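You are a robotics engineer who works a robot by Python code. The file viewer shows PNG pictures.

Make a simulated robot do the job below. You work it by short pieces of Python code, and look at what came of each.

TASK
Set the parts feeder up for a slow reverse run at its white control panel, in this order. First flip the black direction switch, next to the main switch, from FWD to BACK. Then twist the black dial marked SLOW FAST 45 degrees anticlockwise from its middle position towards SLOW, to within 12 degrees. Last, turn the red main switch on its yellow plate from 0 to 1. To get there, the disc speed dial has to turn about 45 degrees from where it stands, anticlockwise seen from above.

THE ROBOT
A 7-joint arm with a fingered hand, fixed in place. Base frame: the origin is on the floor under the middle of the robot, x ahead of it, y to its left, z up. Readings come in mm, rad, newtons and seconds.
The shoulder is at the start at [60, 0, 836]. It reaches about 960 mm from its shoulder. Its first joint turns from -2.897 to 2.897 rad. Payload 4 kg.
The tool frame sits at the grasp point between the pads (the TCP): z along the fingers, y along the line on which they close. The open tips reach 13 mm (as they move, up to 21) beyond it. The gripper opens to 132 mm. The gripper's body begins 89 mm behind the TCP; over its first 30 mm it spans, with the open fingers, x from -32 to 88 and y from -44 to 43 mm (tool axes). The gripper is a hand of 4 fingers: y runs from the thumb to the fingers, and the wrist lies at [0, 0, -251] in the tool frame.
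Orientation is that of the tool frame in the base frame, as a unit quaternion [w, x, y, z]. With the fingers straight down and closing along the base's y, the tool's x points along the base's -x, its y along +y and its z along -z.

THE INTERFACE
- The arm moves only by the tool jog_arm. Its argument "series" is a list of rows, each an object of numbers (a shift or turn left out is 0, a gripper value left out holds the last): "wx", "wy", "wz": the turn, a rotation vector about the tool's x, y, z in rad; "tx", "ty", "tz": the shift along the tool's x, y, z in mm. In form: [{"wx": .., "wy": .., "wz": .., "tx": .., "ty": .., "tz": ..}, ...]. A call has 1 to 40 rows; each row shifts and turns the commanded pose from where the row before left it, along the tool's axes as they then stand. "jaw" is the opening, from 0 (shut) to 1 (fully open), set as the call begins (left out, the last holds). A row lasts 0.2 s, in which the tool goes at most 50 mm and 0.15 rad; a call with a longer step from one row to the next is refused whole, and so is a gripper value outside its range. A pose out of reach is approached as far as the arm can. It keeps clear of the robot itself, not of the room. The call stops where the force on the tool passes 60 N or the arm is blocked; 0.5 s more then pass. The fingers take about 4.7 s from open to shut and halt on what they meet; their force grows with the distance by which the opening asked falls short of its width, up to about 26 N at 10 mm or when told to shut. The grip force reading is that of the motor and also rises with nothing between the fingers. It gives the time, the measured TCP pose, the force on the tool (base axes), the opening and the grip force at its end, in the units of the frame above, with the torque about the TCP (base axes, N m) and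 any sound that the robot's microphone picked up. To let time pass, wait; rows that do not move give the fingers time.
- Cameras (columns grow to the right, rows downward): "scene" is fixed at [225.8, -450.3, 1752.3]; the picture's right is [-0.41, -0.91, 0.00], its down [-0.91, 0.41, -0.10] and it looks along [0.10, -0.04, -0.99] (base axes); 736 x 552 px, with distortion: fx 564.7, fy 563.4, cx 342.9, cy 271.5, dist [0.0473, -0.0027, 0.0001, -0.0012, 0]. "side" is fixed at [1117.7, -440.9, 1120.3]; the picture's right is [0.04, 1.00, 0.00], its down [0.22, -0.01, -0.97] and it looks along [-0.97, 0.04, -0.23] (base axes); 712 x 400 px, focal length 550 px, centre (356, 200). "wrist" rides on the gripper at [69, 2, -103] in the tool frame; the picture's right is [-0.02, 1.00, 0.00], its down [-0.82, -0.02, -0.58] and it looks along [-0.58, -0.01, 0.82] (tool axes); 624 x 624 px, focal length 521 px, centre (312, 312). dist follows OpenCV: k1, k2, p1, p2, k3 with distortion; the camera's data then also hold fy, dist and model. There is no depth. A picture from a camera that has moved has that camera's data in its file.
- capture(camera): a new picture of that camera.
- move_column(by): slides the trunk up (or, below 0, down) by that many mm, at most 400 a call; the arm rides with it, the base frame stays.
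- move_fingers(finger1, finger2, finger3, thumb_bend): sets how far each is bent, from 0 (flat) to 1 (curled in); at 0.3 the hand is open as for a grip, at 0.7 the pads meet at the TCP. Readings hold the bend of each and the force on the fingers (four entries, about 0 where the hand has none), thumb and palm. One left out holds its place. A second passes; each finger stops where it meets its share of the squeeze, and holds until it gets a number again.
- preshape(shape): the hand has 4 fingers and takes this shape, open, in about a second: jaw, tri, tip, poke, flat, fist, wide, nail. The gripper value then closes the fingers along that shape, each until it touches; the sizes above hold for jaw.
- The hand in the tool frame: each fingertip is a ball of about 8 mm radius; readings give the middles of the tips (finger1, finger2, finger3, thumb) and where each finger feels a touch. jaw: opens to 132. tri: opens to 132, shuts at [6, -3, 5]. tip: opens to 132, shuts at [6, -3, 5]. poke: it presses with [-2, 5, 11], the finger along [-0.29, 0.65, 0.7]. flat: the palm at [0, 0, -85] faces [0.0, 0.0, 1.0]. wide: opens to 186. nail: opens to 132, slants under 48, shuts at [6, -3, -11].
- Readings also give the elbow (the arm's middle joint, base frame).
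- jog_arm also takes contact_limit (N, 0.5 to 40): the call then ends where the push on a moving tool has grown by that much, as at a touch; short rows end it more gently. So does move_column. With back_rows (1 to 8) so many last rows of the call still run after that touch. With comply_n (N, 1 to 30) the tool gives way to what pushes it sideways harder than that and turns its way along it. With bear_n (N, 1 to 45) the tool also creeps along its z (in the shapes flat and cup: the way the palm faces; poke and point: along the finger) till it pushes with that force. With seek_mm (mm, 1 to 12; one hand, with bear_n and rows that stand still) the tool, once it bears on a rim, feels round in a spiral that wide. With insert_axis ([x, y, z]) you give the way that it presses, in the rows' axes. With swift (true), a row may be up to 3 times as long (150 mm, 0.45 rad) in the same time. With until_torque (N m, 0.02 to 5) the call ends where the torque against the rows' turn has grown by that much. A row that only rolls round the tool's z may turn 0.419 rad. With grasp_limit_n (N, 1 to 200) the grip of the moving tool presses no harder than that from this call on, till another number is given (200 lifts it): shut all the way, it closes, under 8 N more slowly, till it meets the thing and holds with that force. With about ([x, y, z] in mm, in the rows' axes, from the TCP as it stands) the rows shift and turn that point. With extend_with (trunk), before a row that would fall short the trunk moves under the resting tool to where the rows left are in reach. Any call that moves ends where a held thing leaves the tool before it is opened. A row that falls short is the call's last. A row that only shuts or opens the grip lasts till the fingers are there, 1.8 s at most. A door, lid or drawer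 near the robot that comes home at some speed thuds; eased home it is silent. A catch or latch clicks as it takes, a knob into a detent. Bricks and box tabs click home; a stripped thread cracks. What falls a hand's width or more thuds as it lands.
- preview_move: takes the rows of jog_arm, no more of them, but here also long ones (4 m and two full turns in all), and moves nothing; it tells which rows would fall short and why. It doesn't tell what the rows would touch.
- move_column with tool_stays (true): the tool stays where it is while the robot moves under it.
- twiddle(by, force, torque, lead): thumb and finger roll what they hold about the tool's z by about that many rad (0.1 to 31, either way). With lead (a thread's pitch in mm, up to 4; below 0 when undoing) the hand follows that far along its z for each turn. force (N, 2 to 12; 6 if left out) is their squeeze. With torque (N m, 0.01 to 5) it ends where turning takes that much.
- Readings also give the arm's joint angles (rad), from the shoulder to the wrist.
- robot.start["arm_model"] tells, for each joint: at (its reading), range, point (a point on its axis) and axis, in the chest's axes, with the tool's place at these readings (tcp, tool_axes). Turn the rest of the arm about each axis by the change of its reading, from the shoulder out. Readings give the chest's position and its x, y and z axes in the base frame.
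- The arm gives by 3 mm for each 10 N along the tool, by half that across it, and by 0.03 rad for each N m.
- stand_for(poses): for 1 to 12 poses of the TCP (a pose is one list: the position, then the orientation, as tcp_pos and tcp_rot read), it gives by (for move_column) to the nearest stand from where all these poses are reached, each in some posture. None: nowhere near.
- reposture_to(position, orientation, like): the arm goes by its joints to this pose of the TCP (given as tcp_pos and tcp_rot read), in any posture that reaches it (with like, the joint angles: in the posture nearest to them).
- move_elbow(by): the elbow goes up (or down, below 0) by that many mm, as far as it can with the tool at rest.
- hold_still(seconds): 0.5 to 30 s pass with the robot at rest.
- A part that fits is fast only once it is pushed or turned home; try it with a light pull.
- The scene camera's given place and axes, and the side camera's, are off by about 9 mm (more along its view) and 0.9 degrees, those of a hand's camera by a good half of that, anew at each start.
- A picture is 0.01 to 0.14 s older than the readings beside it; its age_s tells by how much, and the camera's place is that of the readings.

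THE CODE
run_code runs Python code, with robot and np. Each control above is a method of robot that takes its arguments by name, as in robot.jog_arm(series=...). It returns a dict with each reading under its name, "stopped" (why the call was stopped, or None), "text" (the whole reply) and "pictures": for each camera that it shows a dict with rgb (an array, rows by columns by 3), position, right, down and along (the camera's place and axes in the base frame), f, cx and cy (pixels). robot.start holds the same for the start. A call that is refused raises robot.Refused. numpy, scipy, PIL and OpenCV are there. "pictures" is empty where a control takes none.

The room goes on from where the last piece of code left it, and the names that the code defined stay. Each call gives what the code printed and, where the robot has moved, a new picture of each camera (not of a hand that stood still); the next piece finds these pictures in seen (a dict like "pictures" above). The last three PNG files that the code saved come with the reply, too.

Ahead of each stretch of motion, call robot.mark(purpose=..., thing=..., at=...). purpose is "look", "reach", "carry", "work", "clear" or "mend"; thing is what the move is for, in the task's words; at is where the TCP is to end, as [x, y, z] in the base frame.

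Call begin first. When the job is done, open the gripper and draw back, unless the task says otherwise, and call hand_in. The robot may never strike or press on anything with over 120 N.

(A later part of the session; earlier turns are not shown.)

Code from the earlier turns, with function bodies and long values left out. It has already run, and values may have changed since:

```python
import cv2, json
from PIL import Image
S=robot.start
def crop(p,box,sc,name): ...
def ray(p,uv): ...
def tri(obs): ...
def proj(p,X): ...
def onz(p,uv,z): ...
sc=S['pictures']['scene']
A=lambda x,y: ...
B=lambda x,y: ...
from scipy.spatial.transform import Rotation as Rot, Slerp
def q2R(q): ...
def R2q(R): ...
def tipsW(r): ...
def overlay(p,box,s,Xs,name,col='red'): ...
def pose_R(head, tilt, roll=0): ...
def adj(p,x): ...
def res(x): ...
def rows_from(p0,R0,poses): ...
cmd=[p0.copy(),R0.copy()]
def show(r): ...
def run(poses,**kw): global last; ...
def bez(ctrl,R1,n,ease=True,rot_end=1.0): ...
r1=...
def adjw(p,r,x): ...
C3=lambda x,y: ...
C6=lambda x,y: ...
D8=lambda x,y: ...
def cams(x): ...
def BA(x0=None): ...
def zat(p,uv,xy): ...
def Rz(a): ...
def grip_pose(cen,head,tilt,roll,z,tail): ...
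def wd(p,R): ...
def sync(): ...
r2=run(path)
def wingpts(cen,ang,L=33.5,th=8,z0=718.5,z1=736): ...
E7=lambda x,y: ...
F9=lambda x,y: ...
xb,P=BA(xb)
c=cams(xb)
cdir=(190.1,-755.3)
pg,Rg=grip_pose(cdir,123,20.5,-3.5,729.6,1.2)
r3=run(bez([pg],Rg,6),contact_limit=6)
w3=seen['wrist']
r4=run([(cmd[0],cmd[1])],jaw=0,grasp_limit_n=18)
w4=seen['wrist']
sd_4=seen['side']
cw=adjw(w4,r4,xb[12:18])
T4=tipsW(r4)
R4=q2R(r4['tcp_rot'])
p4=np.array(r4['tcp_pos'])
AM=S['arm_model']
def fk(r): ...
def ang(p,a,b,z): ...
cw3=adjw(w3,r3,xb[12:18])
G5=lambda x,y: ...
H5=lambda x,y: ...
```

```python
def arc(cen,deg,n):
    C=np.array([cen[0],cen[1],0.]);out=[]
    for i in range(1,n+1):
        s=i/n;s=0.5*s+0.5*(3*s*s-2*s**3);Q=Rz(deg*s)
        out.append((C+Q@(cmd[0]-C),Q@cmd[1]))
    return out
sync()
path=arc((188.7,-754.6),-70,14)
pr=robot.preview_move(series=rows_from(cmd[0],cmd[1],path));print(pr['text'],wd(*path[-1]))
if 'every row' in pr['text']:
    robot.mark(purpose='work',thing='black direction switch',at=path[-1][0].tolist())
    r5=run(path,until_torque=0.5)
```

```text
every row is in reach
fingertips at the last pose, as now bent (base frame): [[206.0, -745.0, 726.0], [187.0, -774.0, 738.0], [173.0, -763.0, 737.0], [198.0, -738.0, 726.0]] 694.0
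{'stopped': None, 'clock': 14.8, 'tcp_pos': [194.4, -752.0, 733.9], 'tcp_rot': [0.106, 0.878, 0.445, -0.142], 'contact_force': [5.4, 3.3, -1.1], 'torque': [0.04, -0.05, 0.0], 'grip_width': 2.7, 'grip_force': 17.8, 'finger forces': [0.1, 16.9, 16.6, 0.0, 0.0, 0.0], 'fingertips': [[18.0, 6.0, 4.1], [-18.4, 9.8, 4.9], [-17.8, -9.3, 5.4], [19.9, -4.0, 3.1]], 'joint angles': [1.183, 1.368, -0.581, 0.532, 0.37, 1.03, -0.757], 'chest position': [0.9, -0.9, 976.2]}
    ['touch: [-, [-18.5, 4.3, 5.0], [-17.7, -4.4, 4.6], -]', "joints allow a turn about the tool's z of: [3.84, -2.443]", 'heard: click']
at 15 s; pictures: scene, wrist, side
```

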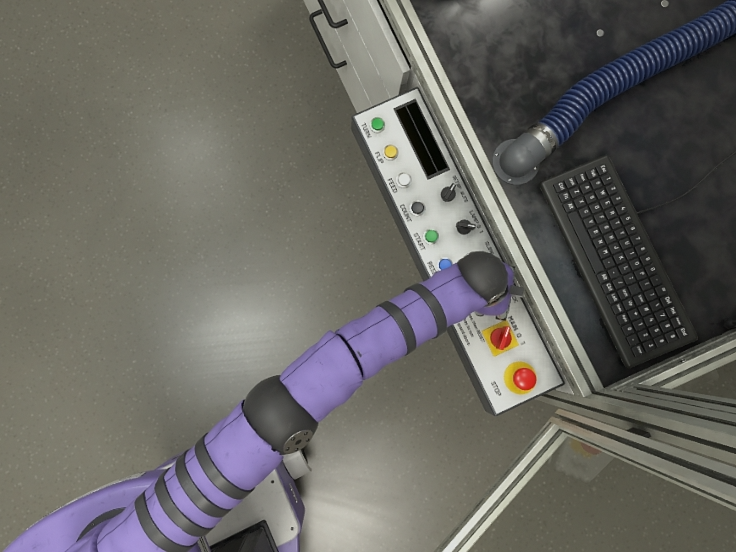

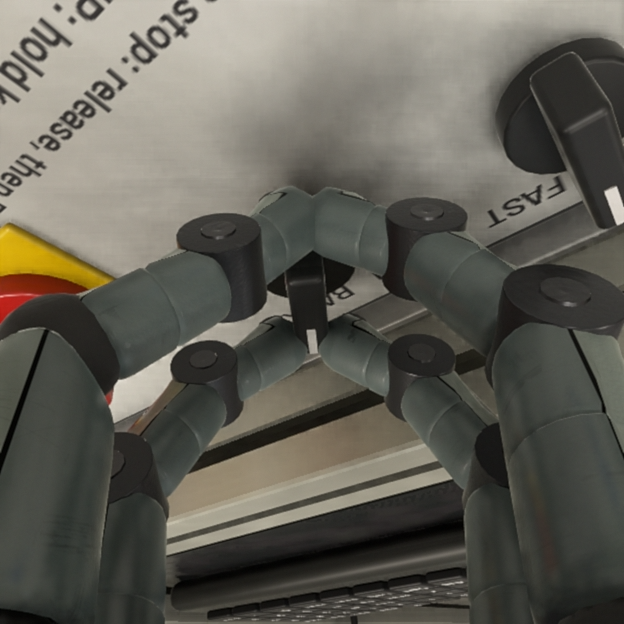

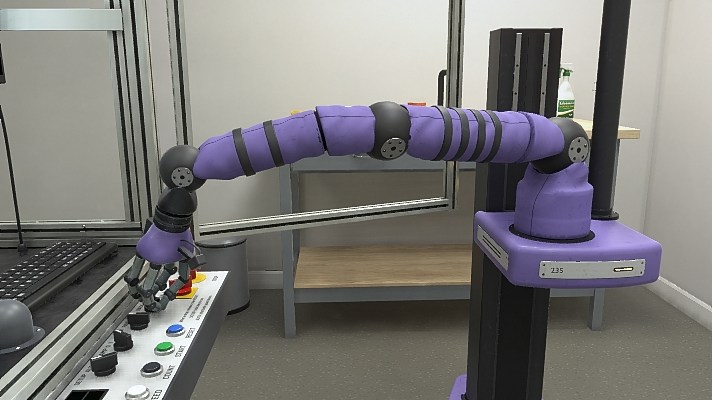

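```python
cspd=(259.5,-756.0)
print([wd(*grip_pose(cspd,h,22.5,3,728.6,1.5)) for h in(90.5,113,135.5,140)])
pg,Rg=grip_pose(cspd,90.5,22.5,3,728.6,1.5)
ph=pg-27*Rg[:,2]
pu=cmd[0]-30*cmd[1][:,2]
robot.mark(purpose='clear',thing='black direction switch',at=cmd[0].tolist())
r6=run([(cmd[0],cmd[1])],jaw=0.17)
w6=r6['pictures'].get('wrist')
if r6['grip_width']>18:
    sync()
    a=cmd[0].copy();Ra=cmd[1].copy();sl=Slerp([0,1],Rot.from_matrix([Ra,Rg]))
    path=bez([a-52*Ra[:,2],ph-28*Rg[:,2],ph],Rg,11)
    path=[(p,sl(np.clip((i-1)/9,0,1)).as_matrix()) for i,(p,R) in enumerate(path)]
    for p,R in path:print(p.round(1),wd(p,R))
    pr=robot.preview_move(series=rows_from(cmd[0],cmd[1],path));print(pr['text'])
    if 'every row' in pr['text']:
        robot.mark(purpose='reach',thing='black dial marked SLOW FAST',at=ph.tolist())
        r7=run(path)
```

```text
[689.0, 680.8, 689.9, 693.7]
{'stopped': None, 'clock': 16.3, 'tcp_pos': [192.4, -751.9, 734.5], 'tcp_rot': [0.107, 0.878, 0.445, -0.143], 'contact_force': [0.3, -0.7, -0.3], 'torque': [0.0, -0.01, 0.0], 'grip_width': 23.5, 'grip_force': 0.1, 'finger forces': [0.0, 0.1, 0.1, 0.0, 0.0, 0.0], 'fingertips': [[18.4, 19.0, 4.3], [-17.9, 17.8, 5.3], [-18.3, -19.2, 4.9], [18.6, -20.2, 5.0]], 'joint angles': [1.183, 1.367, -0.579, 0.536, 0.368, 1.028, -0.757], 'chest position': [0.6, -0.7, 976.3]}
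    ['mean force: [0.9, 0.64, -0.65]', "joints allow a turn about the tool's z of: [3.84, -2.443]"]
[ 194.3 -749.2  742.4] 691.4
[ 198.3 -746.   751.6] 689.4
[ 204.9 -742.7  760.5] 684.9
[ 214.  -739.8  767.9] 681.7
[ 224.7 -737.7  772.8] 679.9
[ 235.8 -736.5  774.8] 679.3
[ 245.8 -736.4  774.1] 679.4
[ 253.5 -737.3  771.2] 679.9
[ 258.4 -738.8  766.9] 680.3
[ 260.7 -740.6  762.1] 680.4
[ 261.  -742.3  757.9] 679.9
every row is in reach
fingertips at the last pose, as now bent (base frame): [[278.0, -729.0, 746.0], [279.0, -763.0, 760.0], [241.0, -762.0, 762.0], [240.0, -728.0, 748.0]]
{'stopped': None, 'clock': 18.9, 'tcp_pos': [259.5, -743.4, 757.7], 'tcp_rot': [0.119, 0.693, 0.693, -0.158], 'contact_force': [-0.8, 0.6, -0.2], 'torque': [-0.02, -0.02, 0.02], 'grip_width': 23.0, 'grip_force': 0.1, 'finger forces': [0.0, 0.0, 0.1, 0.0, 0.0, 0.0], 'fingertips': [[18.0, 18.9, 3.8], [-17.9, 17.8, 5.3], [-18.3, -19.2, 4.9], [18.0, -19.5, 5.1]], 'joint angles': [1.112, 1.239, -0.431, 0.719, 0.276, 0.867, -1.328], 'chest position': [0.6, -0.8, 976.3]}
    ["joints allow a turn about the tool's z of: [4.538, -1.92]"]
at 19 s; pictures: scene, wrist, side
```

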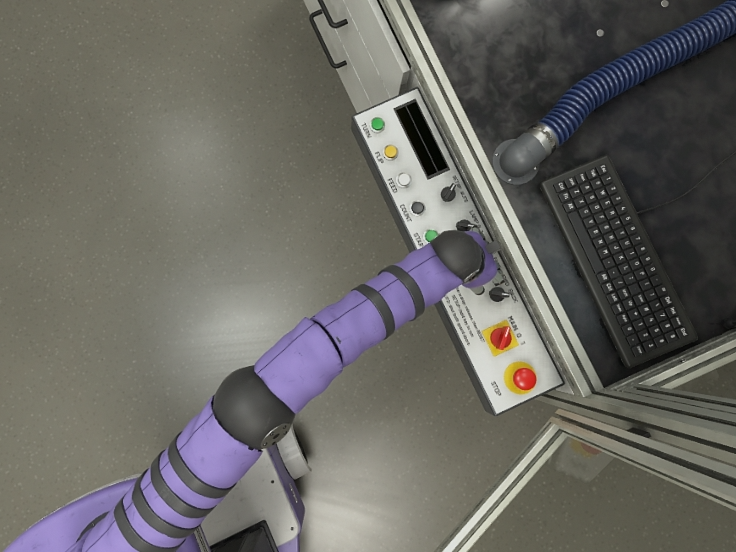

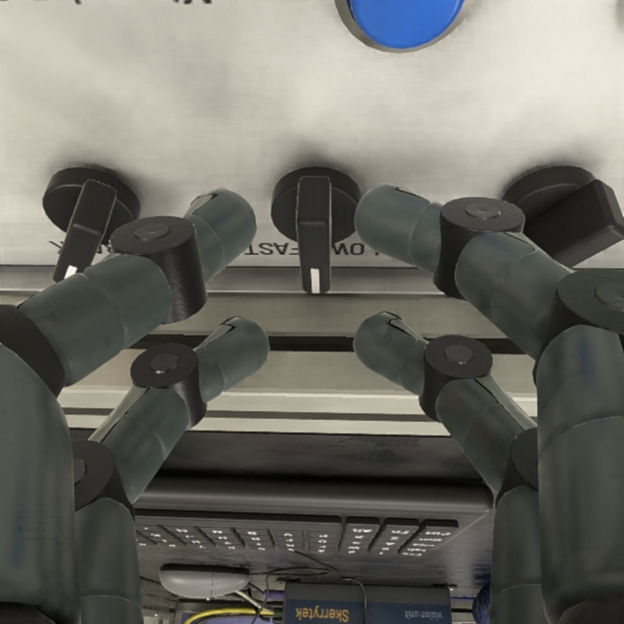

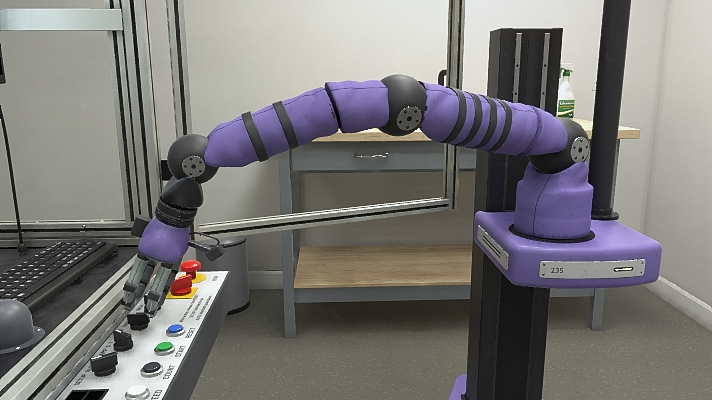

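```python
w7=seen['wrist'];cw7=adjw(w7,r7,xb[12:18])
overlay(cw7,(245,155,385,305),7,wingpts(cspd,-89.5,z0=719.7,z1=737.3),'a.png')
overlay(cw7,(25,150,165,300),6,wingpts((189.3,-755.3),-125.5,z0=719.7,z1=737.3),'b.png')
def mark_fit(p,box,z,thr=150):
    g=p['rgb'].min(axis=2)[box[1]:box[3],box[0]:box[2]]
    g=cv2.resize(g,None,fx=6,fy=6,interpolation=cv2.INTER_CUBIC)
    ys,xs=np.nonzero(g>thr);X=np.array([onz(p,(box[0]+(x+.5)/6,box[1]+(y+.5)/6),z)[:2] for x,y in zip(xs,ys)])
    m=X.mean(0);u=np.linalg.svd(X-m,full_matrices=False)[2][0];u=u if u[1]<0 else -u
    return m,np.degrees(np.arctan2(u[1],u[0])),np.ptp((X-m)@u)
print(mark_fit(cw7,(306,262,324,293),737.4))
```

```text
(array([ 260.105, -764.396]), np.float64(-90.50511755781099), np.float64(12.375767994402505))
at 19 s; pictures: a.png, b.png
```

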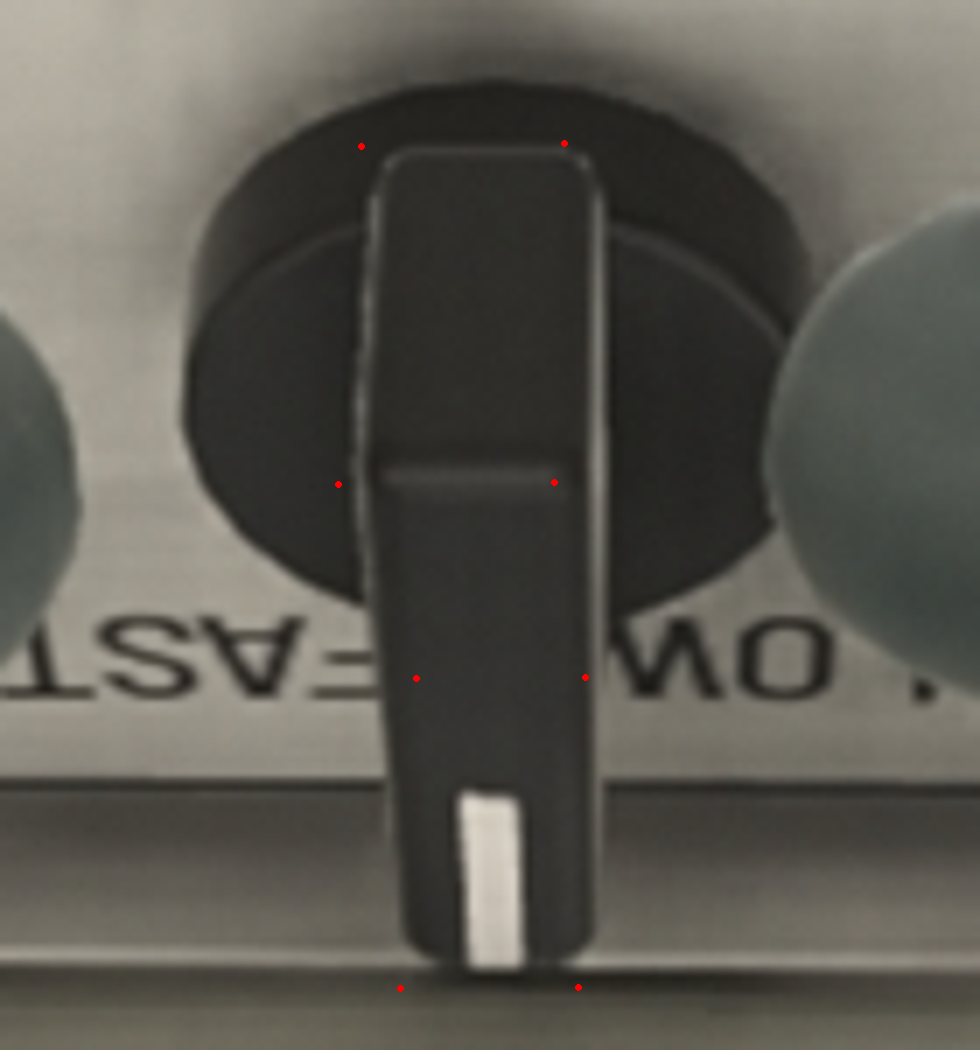

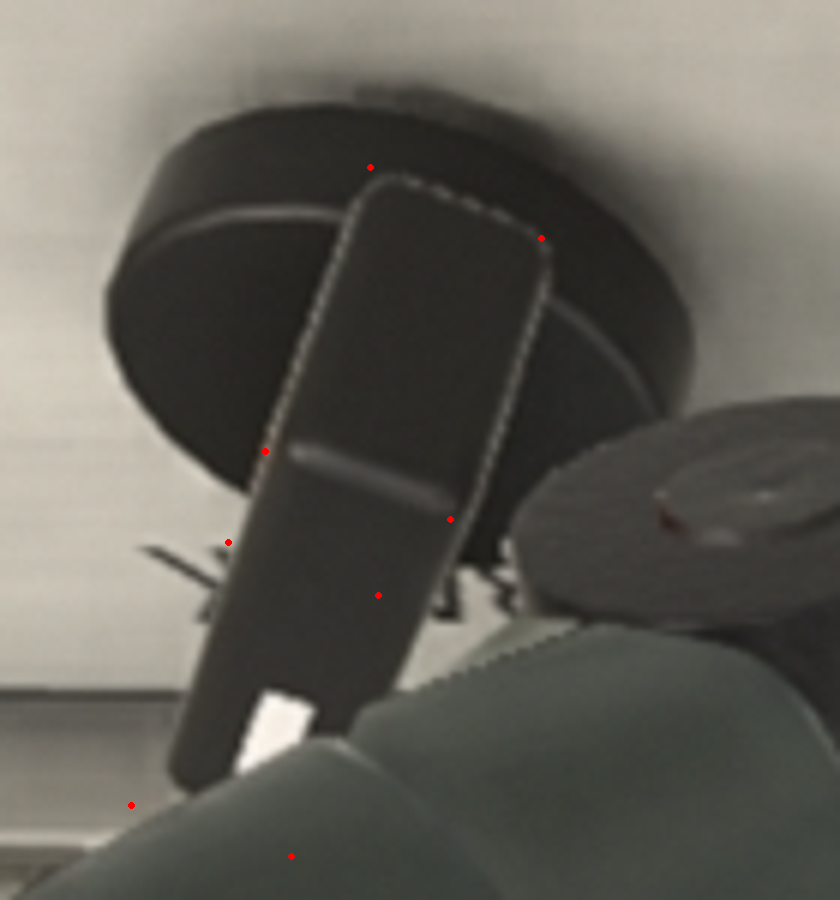

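```python
cspd=(260.2,-755.3)
pg,Rg=grip_pose(cspd,89.7,22,3,728.9,1.5)
sync()
robot.mark(purpose='reach',thing='black dial marked SLOW FAST',at=pg.tolist())
r8=run(bez([pg],Rg,6),contact_limit=6)
print(pg)
if r8['stopped'] is None and np.linalg.norm(np.array(r8['tcp_pos'])-pg)<3:
    r9=run([(cmd[0],cmd[1])],jaw=0,grasp_limit_n=16)
```

```text
{'stopped': None, 'clock': 20.5, 'tcp_pos': [261.6, -751.2, 733.8], 'tcp_rot': [0.118, 0.701, 0.686, -0.155], 'contact_force': [1.1, 0.9, 0.8], 'torque': [-0.02, 0.02, -0.04], 'grip_width': 23.0, 'grip_force': 0.1, 'finger forces': [0.1, 0.1, 0.0, 0.1, 0.0, 0.0], 'fingertips': [[18.0, 18.9, 3.8], [-17.9, 17.8, 5.3], [-18.3, -19.2, 4.9], [18.0, -19.5, 5.1]], 'joint angles': [1.14, 1.33, -0.431, 0.592, 0.278, 0.906, -1.286], 'chest position': [0.6, -0.7, 976.3]}
    ["joints allow a turn about the tool's z of: [4.363, -1.92]"]
[ 260.468 -752.006  733.344]
{'stopped': None, 'clock': 22.0, 'tcp_pos': [262.2, -752.4, 733.1], 'tcp_rot': [0.117, 0.701, 0.686, -0.155], 'contact_force': [0.3, 1.8, 0.4], 'torque': [0.08, -0.03, 0.03], 'grip_width': 4.4, 'grip_force': 16.2, 'finger forces': [0.0, 14.2, 14.8, 0.0, 0.0, 0.0], 'fingertips': [[18.2, 6.1, 3.5], [-17.5, 9.6, 4.4], [-17.3, -9.2, 5.4], [18.8, -4.8, 2.6]], 'joint angles': [1.138, 1.33, -0.429, 0.592, 0.279, 0.908, -1.288], 'chest position': [0.7, -0.7, 976.2]}
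    ['mean force: [-0.16, 0.75, 0.14]', 'touch: [-, [-18.3, 4.9, 5.4], [-17.7, -5.3, 4.0], -]', "joints allow a turn about the tool's z of: [4.363, -1.92]"]
at 22 s; pictures: scene, wrist, side
```

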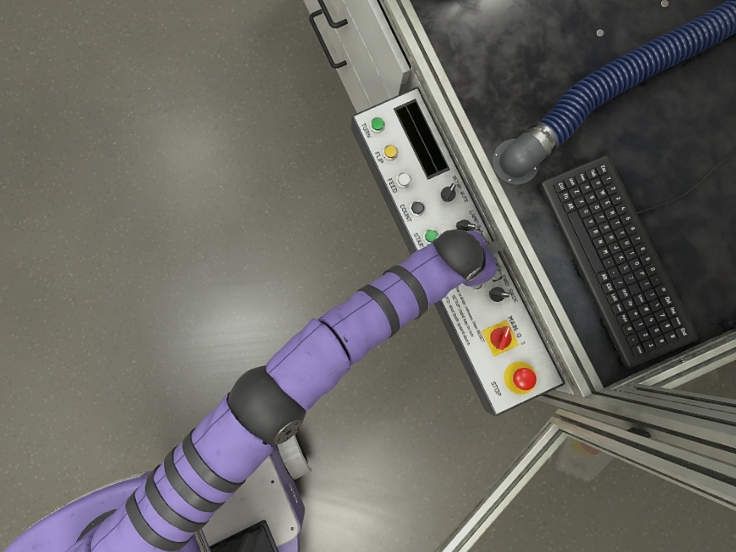

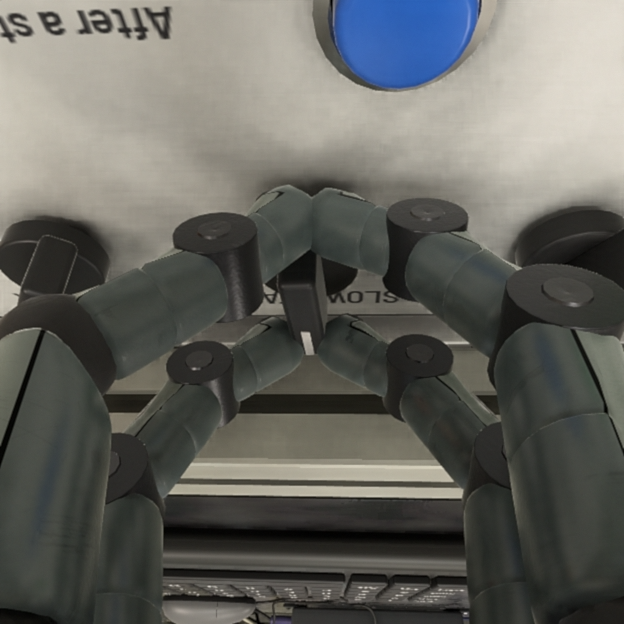

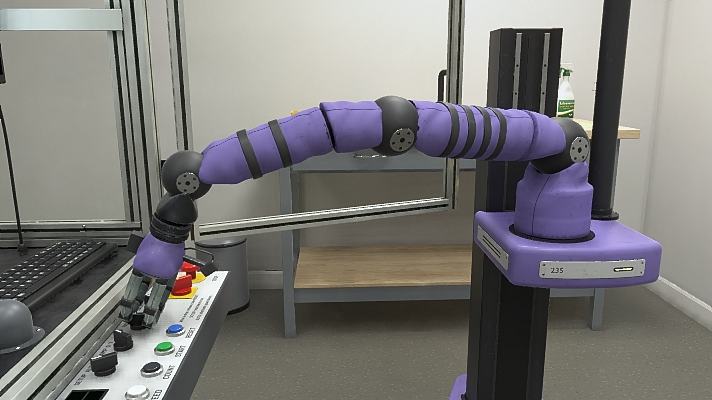

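```python
w9=seen['wrist'];cw9=adjw(w9,r9,xb[12:18])
m=mark_fit(cw9,(298,328,318,357),737.4,thr=130);print(m)
overlay(cw9,(240,220,380,370),7,wingpts(cspd,m[1],z0=719.7,z1=737.3),'a.png')
```

```text
(array([ 260.588, -765.526]), np.float64(-87.94476537185818), np.float64(11.900579977103467))
at 22 s; pictures: a.png
```

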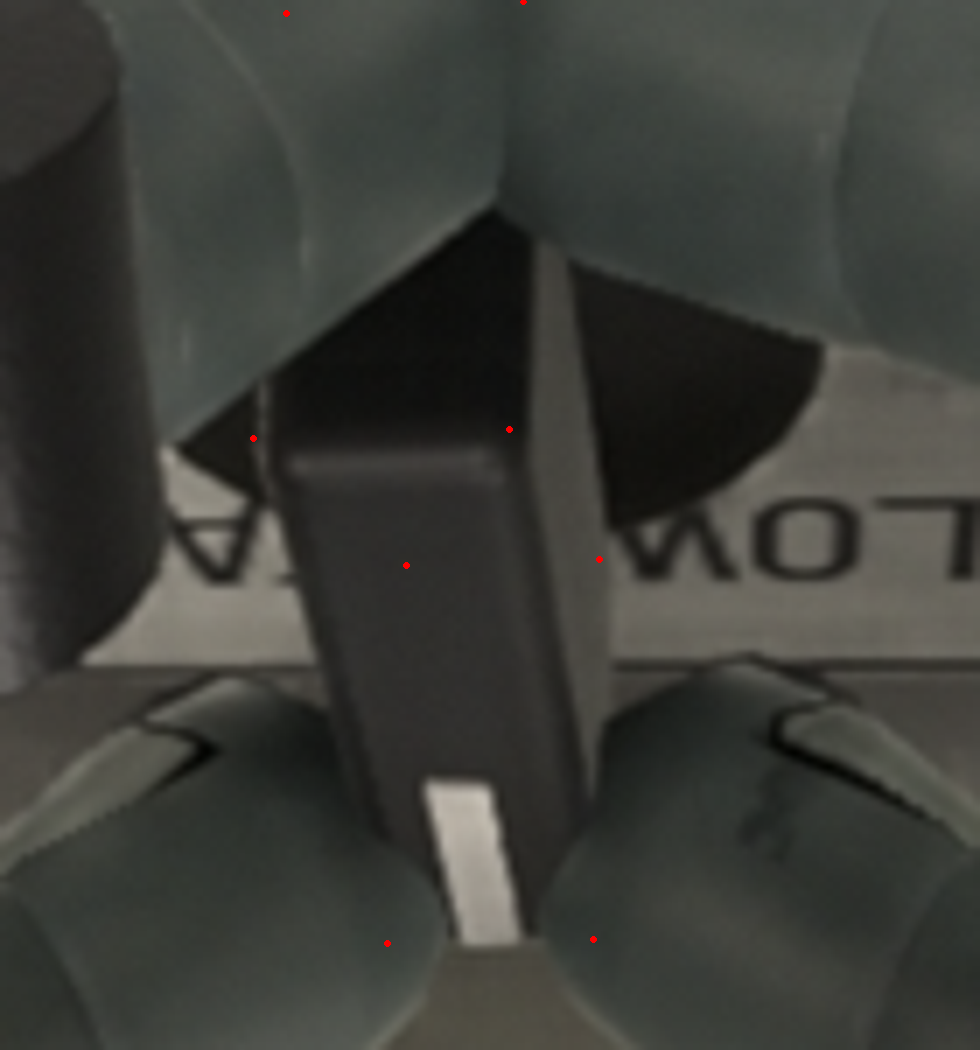

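```python
sync()
path=arc((260.4,-755.8),44,10)
pr=robot.preview_move(series=rows_from(cmd[0],cmd[1],path));print(pr['text'],wd(*path[-1]))
if 'every row' in pr['text']:
    robot.mark(purpose='work',thing='black dial marked SLOW FAST',at=path[-1][0].tolist())
    r10=run(path,until_torque=0.5)
    cw10=adjw(robot.capture(camera='wrist')['pictures']['wrist'],r10,xb[12:18])
    m=mark_fit(cw10,(298,326,320,354),737.4,thr=130);print(m)
    overlay(cw10,(240,220,380,370),7,wingpts(cspd,-45.5,z0=719.7,z1=737.3),'a.png')
```

```text
every row is in reach
fingertips at the last pose, as now bent (base frame): [[252.0, -737.0, 724.0], [277.0, -760.0, 736.0], [263.0, -773.0, 737.0], [243.0, -744.0, 725.0]] 688.6
{'stopped': None, 'clock': 24.4, 'tcp_pos': [258.2, -752.0, 732.4], 'tcp_rot': [0.164, 0.391, 0.9, -0.097], 'contact_force': [-1.0, 3.6, 0.8], 'torque': [0.09, 0.01, -0.02], 'grip_width': 4.0, 'grip_force': 15.9, 'finger forces': [0.0, 14.3, 15.0, 0.1, 0.0, 0.1], 'fingertips': [[18.2, 6.1, 3.5], [-17.5, 9.6, 4.4], [-17.3, -9.2, 5.4], [20.4, -5.2, 2.2]], 'joint angles': [1.346, 1.295, -0.061, 0.613, 0.271, 0.892, -2.239], 'chest position': [0.6, -0.8, 976.3]}
    ['touch: [-, [-18.7, 4.2, 4.8], [-17.3, -4.4, 3.8], -]', "joints allow a turn about the tool's z of: [5.411, -0.873]"]
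(array([ 266.034, -761.706]), np.float64(-43.88022482255287), np.float64(11.994277850092278))
at 24 s; pictures: scene, wrist, side, a.png
```

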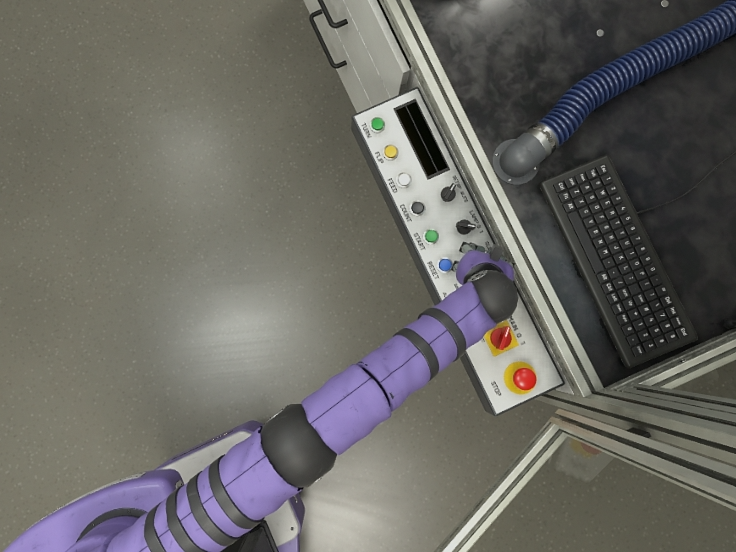

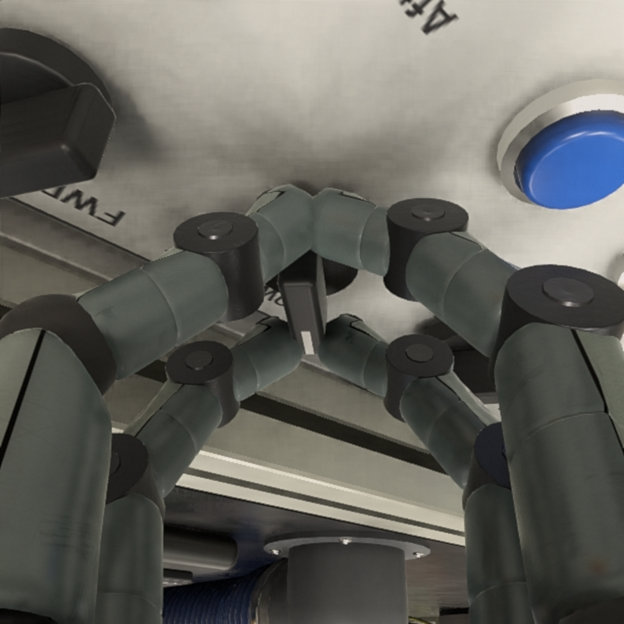

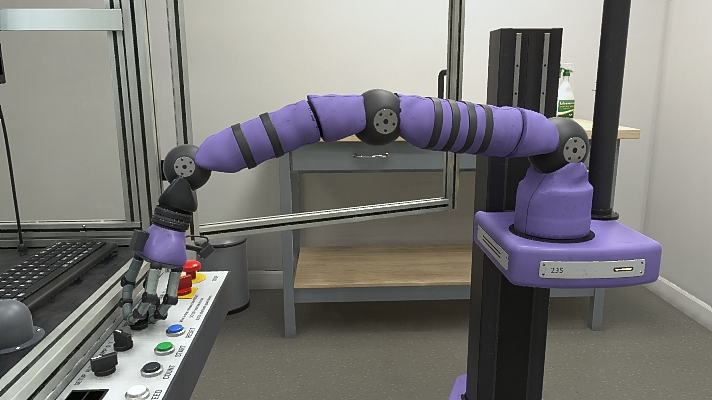

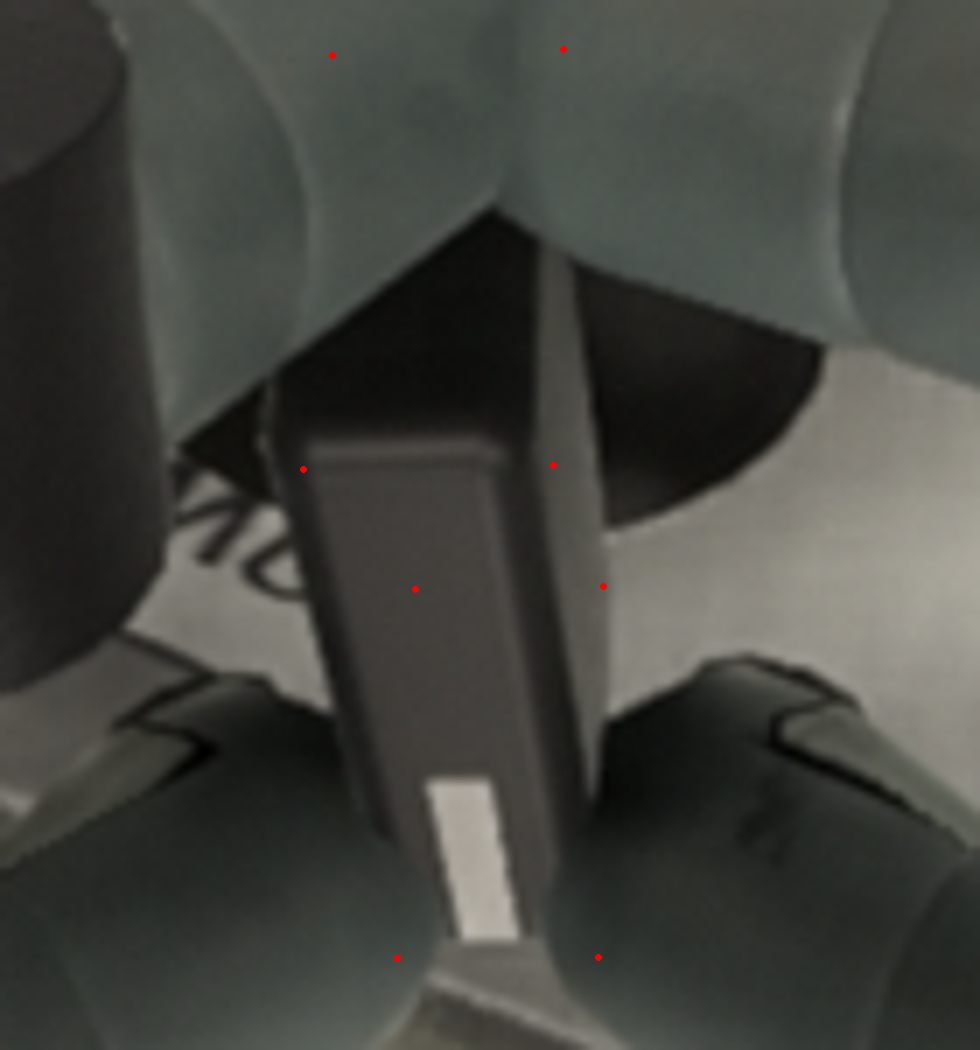

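```python
cmain=(114.7,-725.0)
print([wd(*grip_pose(cmain,h,13,-1.3,735,0.5)) for h in(134.5,90,44.5,38)])
pg,Rg=grip_pose(cmain,134.5,13,-1.3,735,0.5)
ph=pg-28*Rg[:,2]
robot.mark(purpose='clear',thing='black dial marked SLOW FAST',at=cmd[0].tolist())
r11=run([(cmd[0],cmd[1])],jaw=0.18)
cw11=adjw(robot.capture(camera='wrist')['pictures']['wrist'],r11,xb[12:18])
m=mark_fit(cw11,(299,326,316,352),737.4,thr=130);print(m)
overlay(cw11,(240,190,380,370),5,wingpts(cspd,-45.5,z0=719.7,z1=737.3),'a.png')
if r11['grip_width']>18 and abs(m[1]+45.5)<6:
    sync()
    a=cmd[0].copy();Ra=cmd[1].copy()
    path=bez([a-45*Ra[:,2],a-60*Ra[:,2],ph-30*Rg[:,2],ph],Rg,13)
    for p,R in path:print(p.round(1),wd(p,R))
    pr=robot.preview_move(series=rows_from(cmd[0],cmd[1],path));print(pr['text'])
    if 'every row' in pr['text']:
        robot.mark(purpose='reach',thing='red main switch',at=ph.tolist())
        r12=run(path)
```

```text
[687.0, 668.0, 685.6, 690.7]
{'stopped': None, 'clock': 25.8, 'tcp_pos': [258.2, -752.2, 732.2], 'tcp_rot': [0.165, 0.391, 0.9, -0.099], 'contact_force': [0.1, 0.3, 0.1], 'torque': [0.0, -0.04, 0.02], 'grip_width': 24.0, 'grip_force': 0.0, 'finger forces': [0.0, 0.0, 0.1, 0.1, 0.0, 0.0], 'fingertips': [[17.9, 19.7, 5.0], [-17.9, 19.8, 4.4], [-18.0, -19.4, 4.2], [17.6, -21.1, 6.4]], 'joint angles': [1.346, 1.297, -0.061, 0.611, 0.271, 0.892, -2.239], 'chest position': [0.6, -0.7, 976.3]}
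    ['mean force: [-0.26, 0.99, -0.37]', "joints allow a turn about the tool's z of: [5.411, -0.873]"]
(array([ 265.806, -760.532]), np.float64(-39.96452670944358), np.float64(11.02201032338635))
[ 256.4 -749.7  739.7] 688.4
[ 253.7 -746.7  748.5] 687.5
[ 249.2 -743.4  757.6] 686.7
[ 241.6 -740.   766.2] 685.6
[ 229.7 -736.3  773.7] 684.0
[ 212.8 -732.5  779.4] 682.0
[ 191.8 -728.8  783.3] 679.8
[ 168.6 -725.3  784.9] 678.1
[ 146.3 -722.5  784.2] 677.4
[ 127.8 -720.4  781.5] 677.9
[ 115.4 -719.4  777.2] 679.5
[ 109.5 -719.4  771.9] 681.6
[ 108.6 -719.9  767. ] 683.8
every row is in reach
fingertips at the last pose, as now bent (base frame): [[112.0, -694.0, 760.0], [136.0, -719.0, 768.0], [108.0, -747.0, 767.0], [83.0, -722.0, 758.0]]
{'stopped': None, 'clock': 28.9, 'tcp_pos': [108.6, -719.0, 766.8], 'tcp_rot': [0.111, 0.384, 0.916, -0.032], 'contact_force': [0.4, 0.8, 0.2], 'torque': [-0.01, 0.01, -0.01], 'grip_width': 22.9, 'grip_force': 0.1, 'finger forces': [0.0, 0.0, 0.0, 0.0, 0.0, 0.1], 'fingertips': [[17.9, 19.7, 5.0], [-17.9, 19.8, 4.4], [-18.0, -19.4, 4.2], [18.3, -20.3, 6.2]], 'joint angles': [1.553, 1.189, -0.035, 0.698, 0.236, 1.119, -2.428], 'chest position': [0.5, -0.6, 976.3]}
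    ["joints allow a turn about the tool's z of: [5.585, -0.698]"]
at 29 s; pictures: scene, wrist, side, a.png
```

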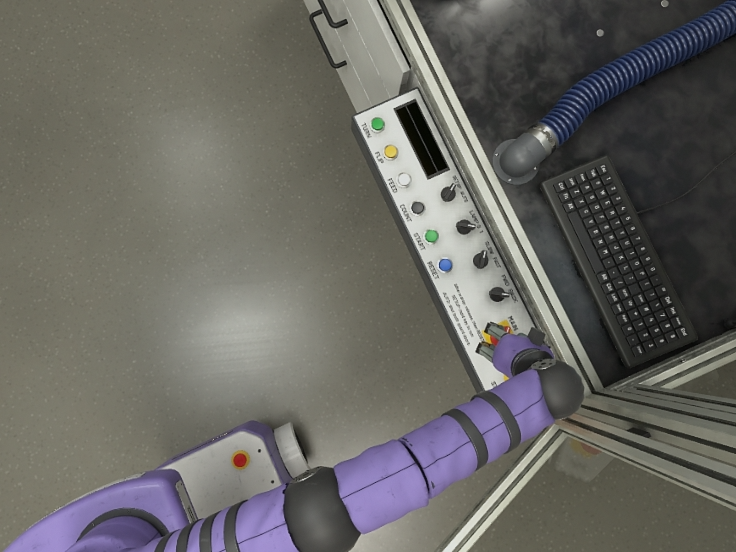

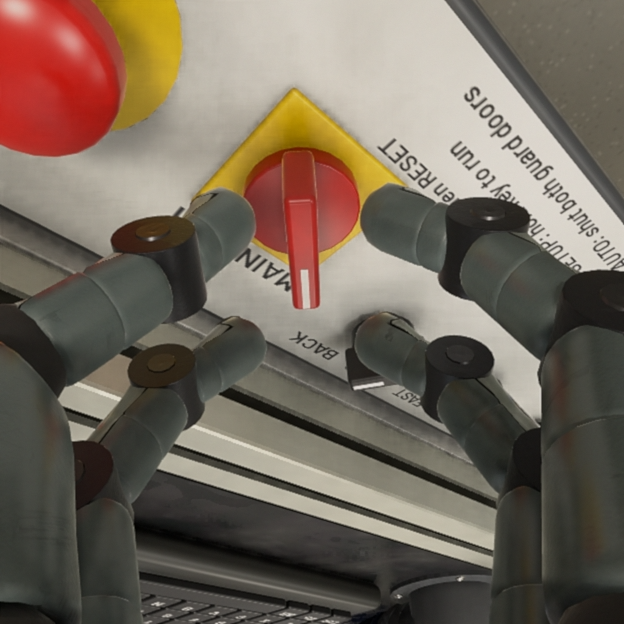

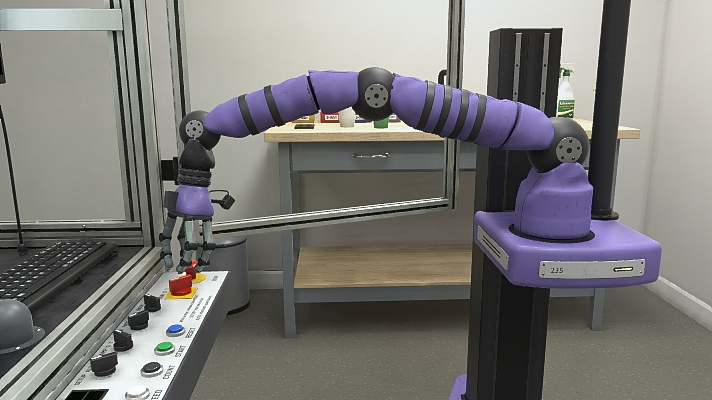

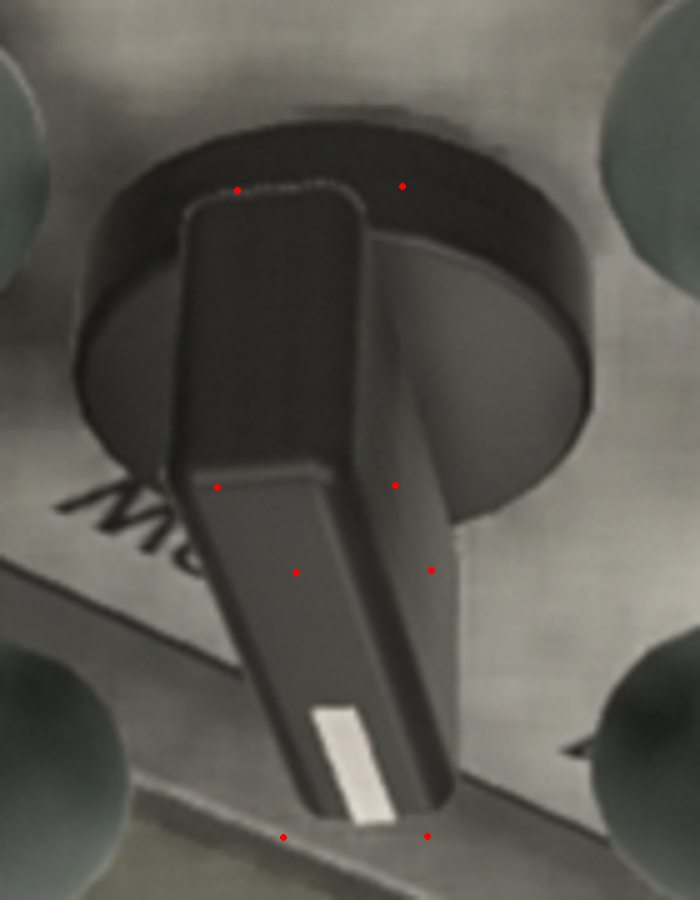

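```python
print('dial wrist',ang(cw11,G5(262,474),G5(377,823),737.4),'start',ang(cw7,(245+474/7,155+477/7),(245+496/7,155+967/7),737.4))
w12=seen['wrist'];cw12=adjw(w12,r12,xb[12:18])
overlay(cw12,(230,130,380,320),5,wingpts(cmain,-45.5,L=45,th=10,z0=721,z1=743.4),'a.png',col='blue')
def rectify(p,rgb,x0,x1,y0,y1,z,s):
    xs=np.arange(x1,x0,-1/s);ys=np.arange(y0,y1,1/s)
    X=np.stack(np.meshgrid(xs,ys),-1);X=np.concatenate([X,np.full(X.shape[:2]+(1,),z)],-1)
    uv=proj(p,X.reshape(-1,3)).reshape(2,*X.shape[:2]).astype(np.float32)-.5
    return cv2.remap(rgb,uv[0],uv[1],cv2.INTER_CUBIC)
Image.fromarray(np.vstack([rectify(c['sc'],im,150,440,-800,-720,737,4) for im in(sc['rgb'],seen['scene']['rgb'])])).save('b.png')
```

```text
dial wrist (-40.0, 33.0) start (-90.7, 32.1)
at 29 s; pictures: a.png, b.png
```

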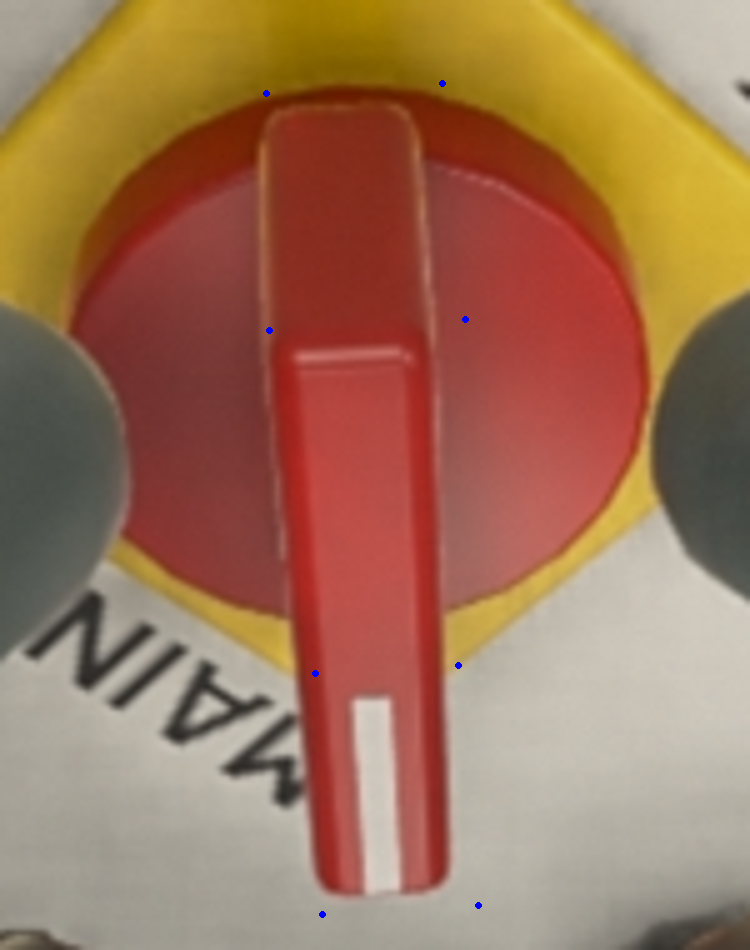

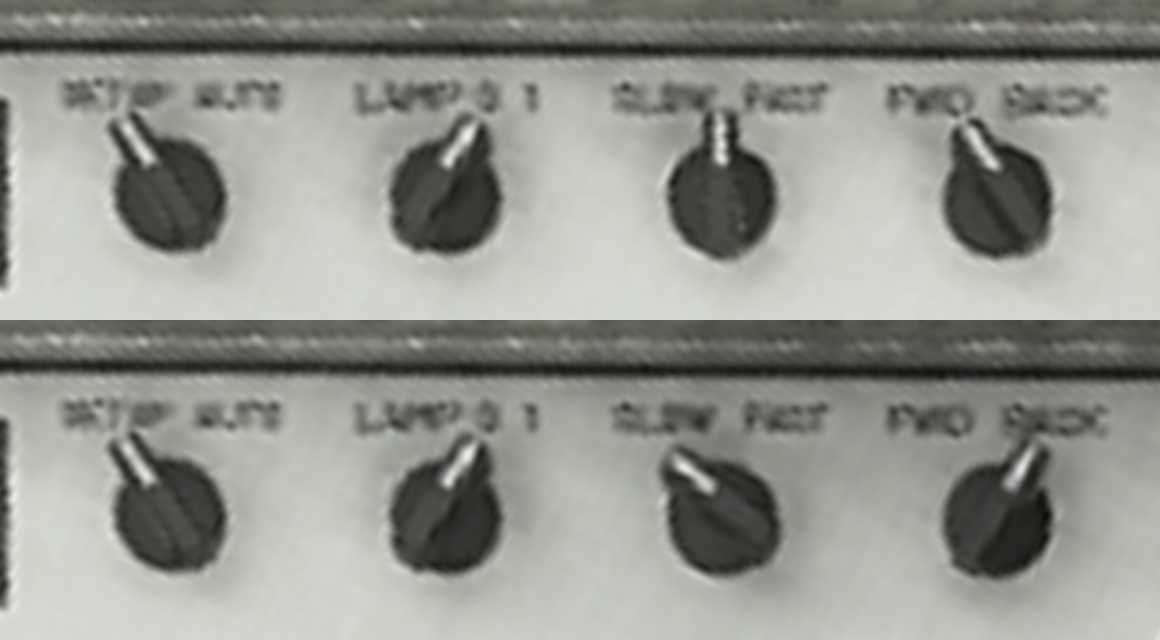

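```python
J5=lambda x,y:(230+x/5,130+y/5)
a,b=onz(cw12,J5(353,352),743.3),onz(cw12,J5(383,893),743.4);print(a,b,ang(cw12,J5(353,352),J5(383,893),743.4))
cmain=((a+b)/2)[:2];print(cmain)
pg,Rg=grip_pose(cmain,134.4,13,-1.3,735,-0.2)
sync()
robot.mark(purpose='reach',thing='red main switch',at=pg.tolist())
r13=run(bez([pg],Rg,6),contact_limit=6)
print(pg)
if r13['stopped'] is None and np.linalg.norm(np.array(r13['tcp_pos'])-pg)<3:
    r14=run([(cmd[0],cmd[1])],jaw=0,grasp_limit_n=24)
```

```text
[  99.55  -710.736  743.3  ] [ 128.545 -740.554  743.4  ] (-45.8, 41.7)
[ 114.047 -725.645]
{'stopped': None, 'clock': 30.6, 'tcp_pos': [113.4, -724.3, 740.0], 'tcp_rot': [0.111, 0.385, 0.915, -0.036], 'contact_force': [-0.5, 0.4, -0.3], 'torque': [0.01, -0.01, -0.01], 'grip_width': 22.9, 'grip_force': 0.1, 'finger forces': [0.0, 0.0, 0.0, 0.0, 0.1, 0.1], 'fingertips': [[17.9, 19.7, 5.0], [-17.9, 19.8, 4.4], [-18.0, -19.4, 4.2], [18.3, -20.3, 6.2]], 'joint angles': [1.548, 1.255, -0.035, 0.641, 0.232, 1.1, -2.421], 'chest position': [0.5, -0.8, 976.3]}
    ["joints allow a turn about the tool's z of: [5.585, -0.698]"]
[ 113.354 -725.093  739.676]
{'stopped': None, 'clock': 32.1, 'tcp_pos': [113.3, -724.5, 739.6], 'tcp_rot': [0.11, 0.385, 0.916, -0.037], 'contact_force': [-1.7, -1.0, 0.1], 'torque': [-0.03, 0.04, 0.05], 'grip_width': 3.3, 'grip_force': 24.0, 'finger forces': [21.4, 22.1, 21.0, 0.1, 24.2, 0.0], 'fingertips': [[18.0, 9.4, 3.9], [-18.0, 10.5, 4.7], [-17.6, -7.9, 5.0], [18.0, -7.6, 4.9]], 'joint angles': [1.548, 1.255, -0.035, 0.641, 0.23, 1.1, -2.421], 'chest position': [0.6, -0.9, 976.2]}
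    ['mean force: [-0.28, -0.39, 0.29]', 'touch: [[18.5, 4.7, 3.8], [-18.1, 5.5, 4.0], [-17.5, -2.9, 5.7], [17.9, -5.1, 4.7]]', "joints allow a turn about the tool's z of: [5.585, -0.698]"]
at 32 s; pictures: scene, wrist, side
```

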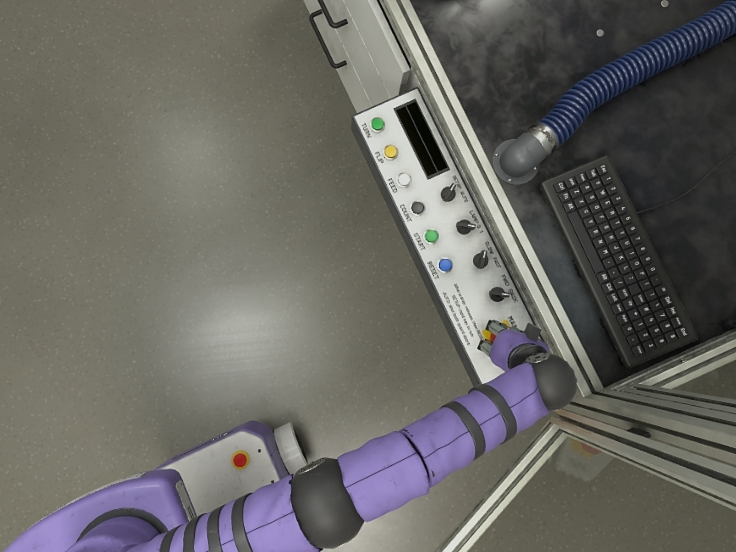

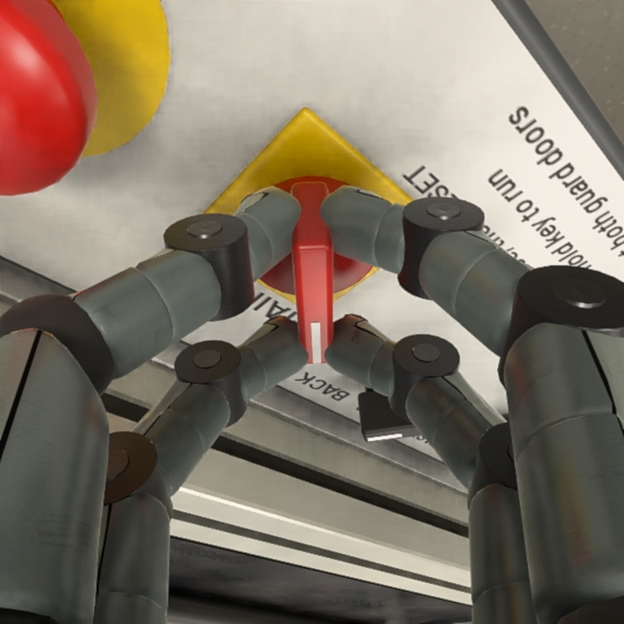

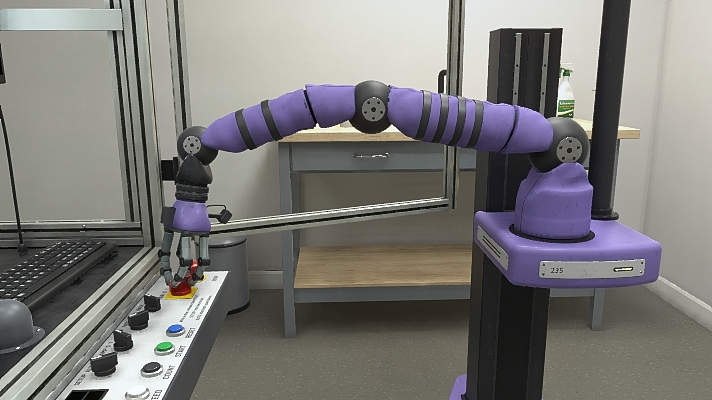

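```python
cw14=adjw(seen['wrist'],r14,xb[12:18])
cc=((onz(cw14,(314.5,247),743.3)+onz(cw14,(317,362),743.4))/2)[:2];print(cc)
sync()
path=arc((cc+cmain)/2,-90,16)
pr=robot.preview_move(series=rows_from(cmd[0],cmd[1],path));print(pr['text'],wd(*path[-1]))
if 'every row' in pr['text'] and np.linalg.norm(cc-cmain)<3:
    robot.mark(purpose='work',thing='red main switch',at=path[-1][0].tolist())
    r15=run(path,until_torque=0.8)
    cw15=adjw(robot.capture(camera='wrist')['pictures']['wrist'],r15,xb[12:18])
    print(mark_fit(cw15,(307,318,326,362),743.4,thr=140))
```

```text
[ 114.153 -725.539]
every row is in reach
fingertips at the last pose, as now bent (base frame): [[134.0, -721.0, 733.0], [109.0, -746.0, 741.0], [97.0, -733.0, 740.0], [122.0, -708.0, 732.0]] 686.9
{'stopped': None, 'clock': 36.0, 'tcp_pos': [115.9, -725.1, 741.3], 'tcp_rot': [0.052, 0.919, 0.378, -0.103], 'contact_force': [0.8, 2.6, -0.3], 'torque': [0.03, 0.02, 0.24], 'grip_width': 1.9, 'grip_force': 23.7, 'finger forces': [21.3, 24.9, 20.8, 0.1, 27.3, 0.0], 'fingertips': [[18.5, 9.8, 5.0], [-18.0, 10.5, 4.7], [-17.6, -7.9, 5.0], [18.0, -7.6, 4.9]], 'joint angles': [1.295, 1.29, -0.487, 0.639, 0.325, 1.114, -0.74], 'chest position': [0.7, -0.7, 976.3]}
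    ['touch: [[18.0, 5.0, 5.1], [-18.4, 5.2, 5.2], [-17.6, -4.0, 5.0], [17.7, -3.8, 4.6]]', "joints allow a turn about the tool's z of: [3.84, -2.443]", 'heard: click']
(array([ 106.78, -736.23]), np.float64(-135.38529354005914), np.float64(16.649775797090086))
at 36 s; pictures: scene, wrist, side
```

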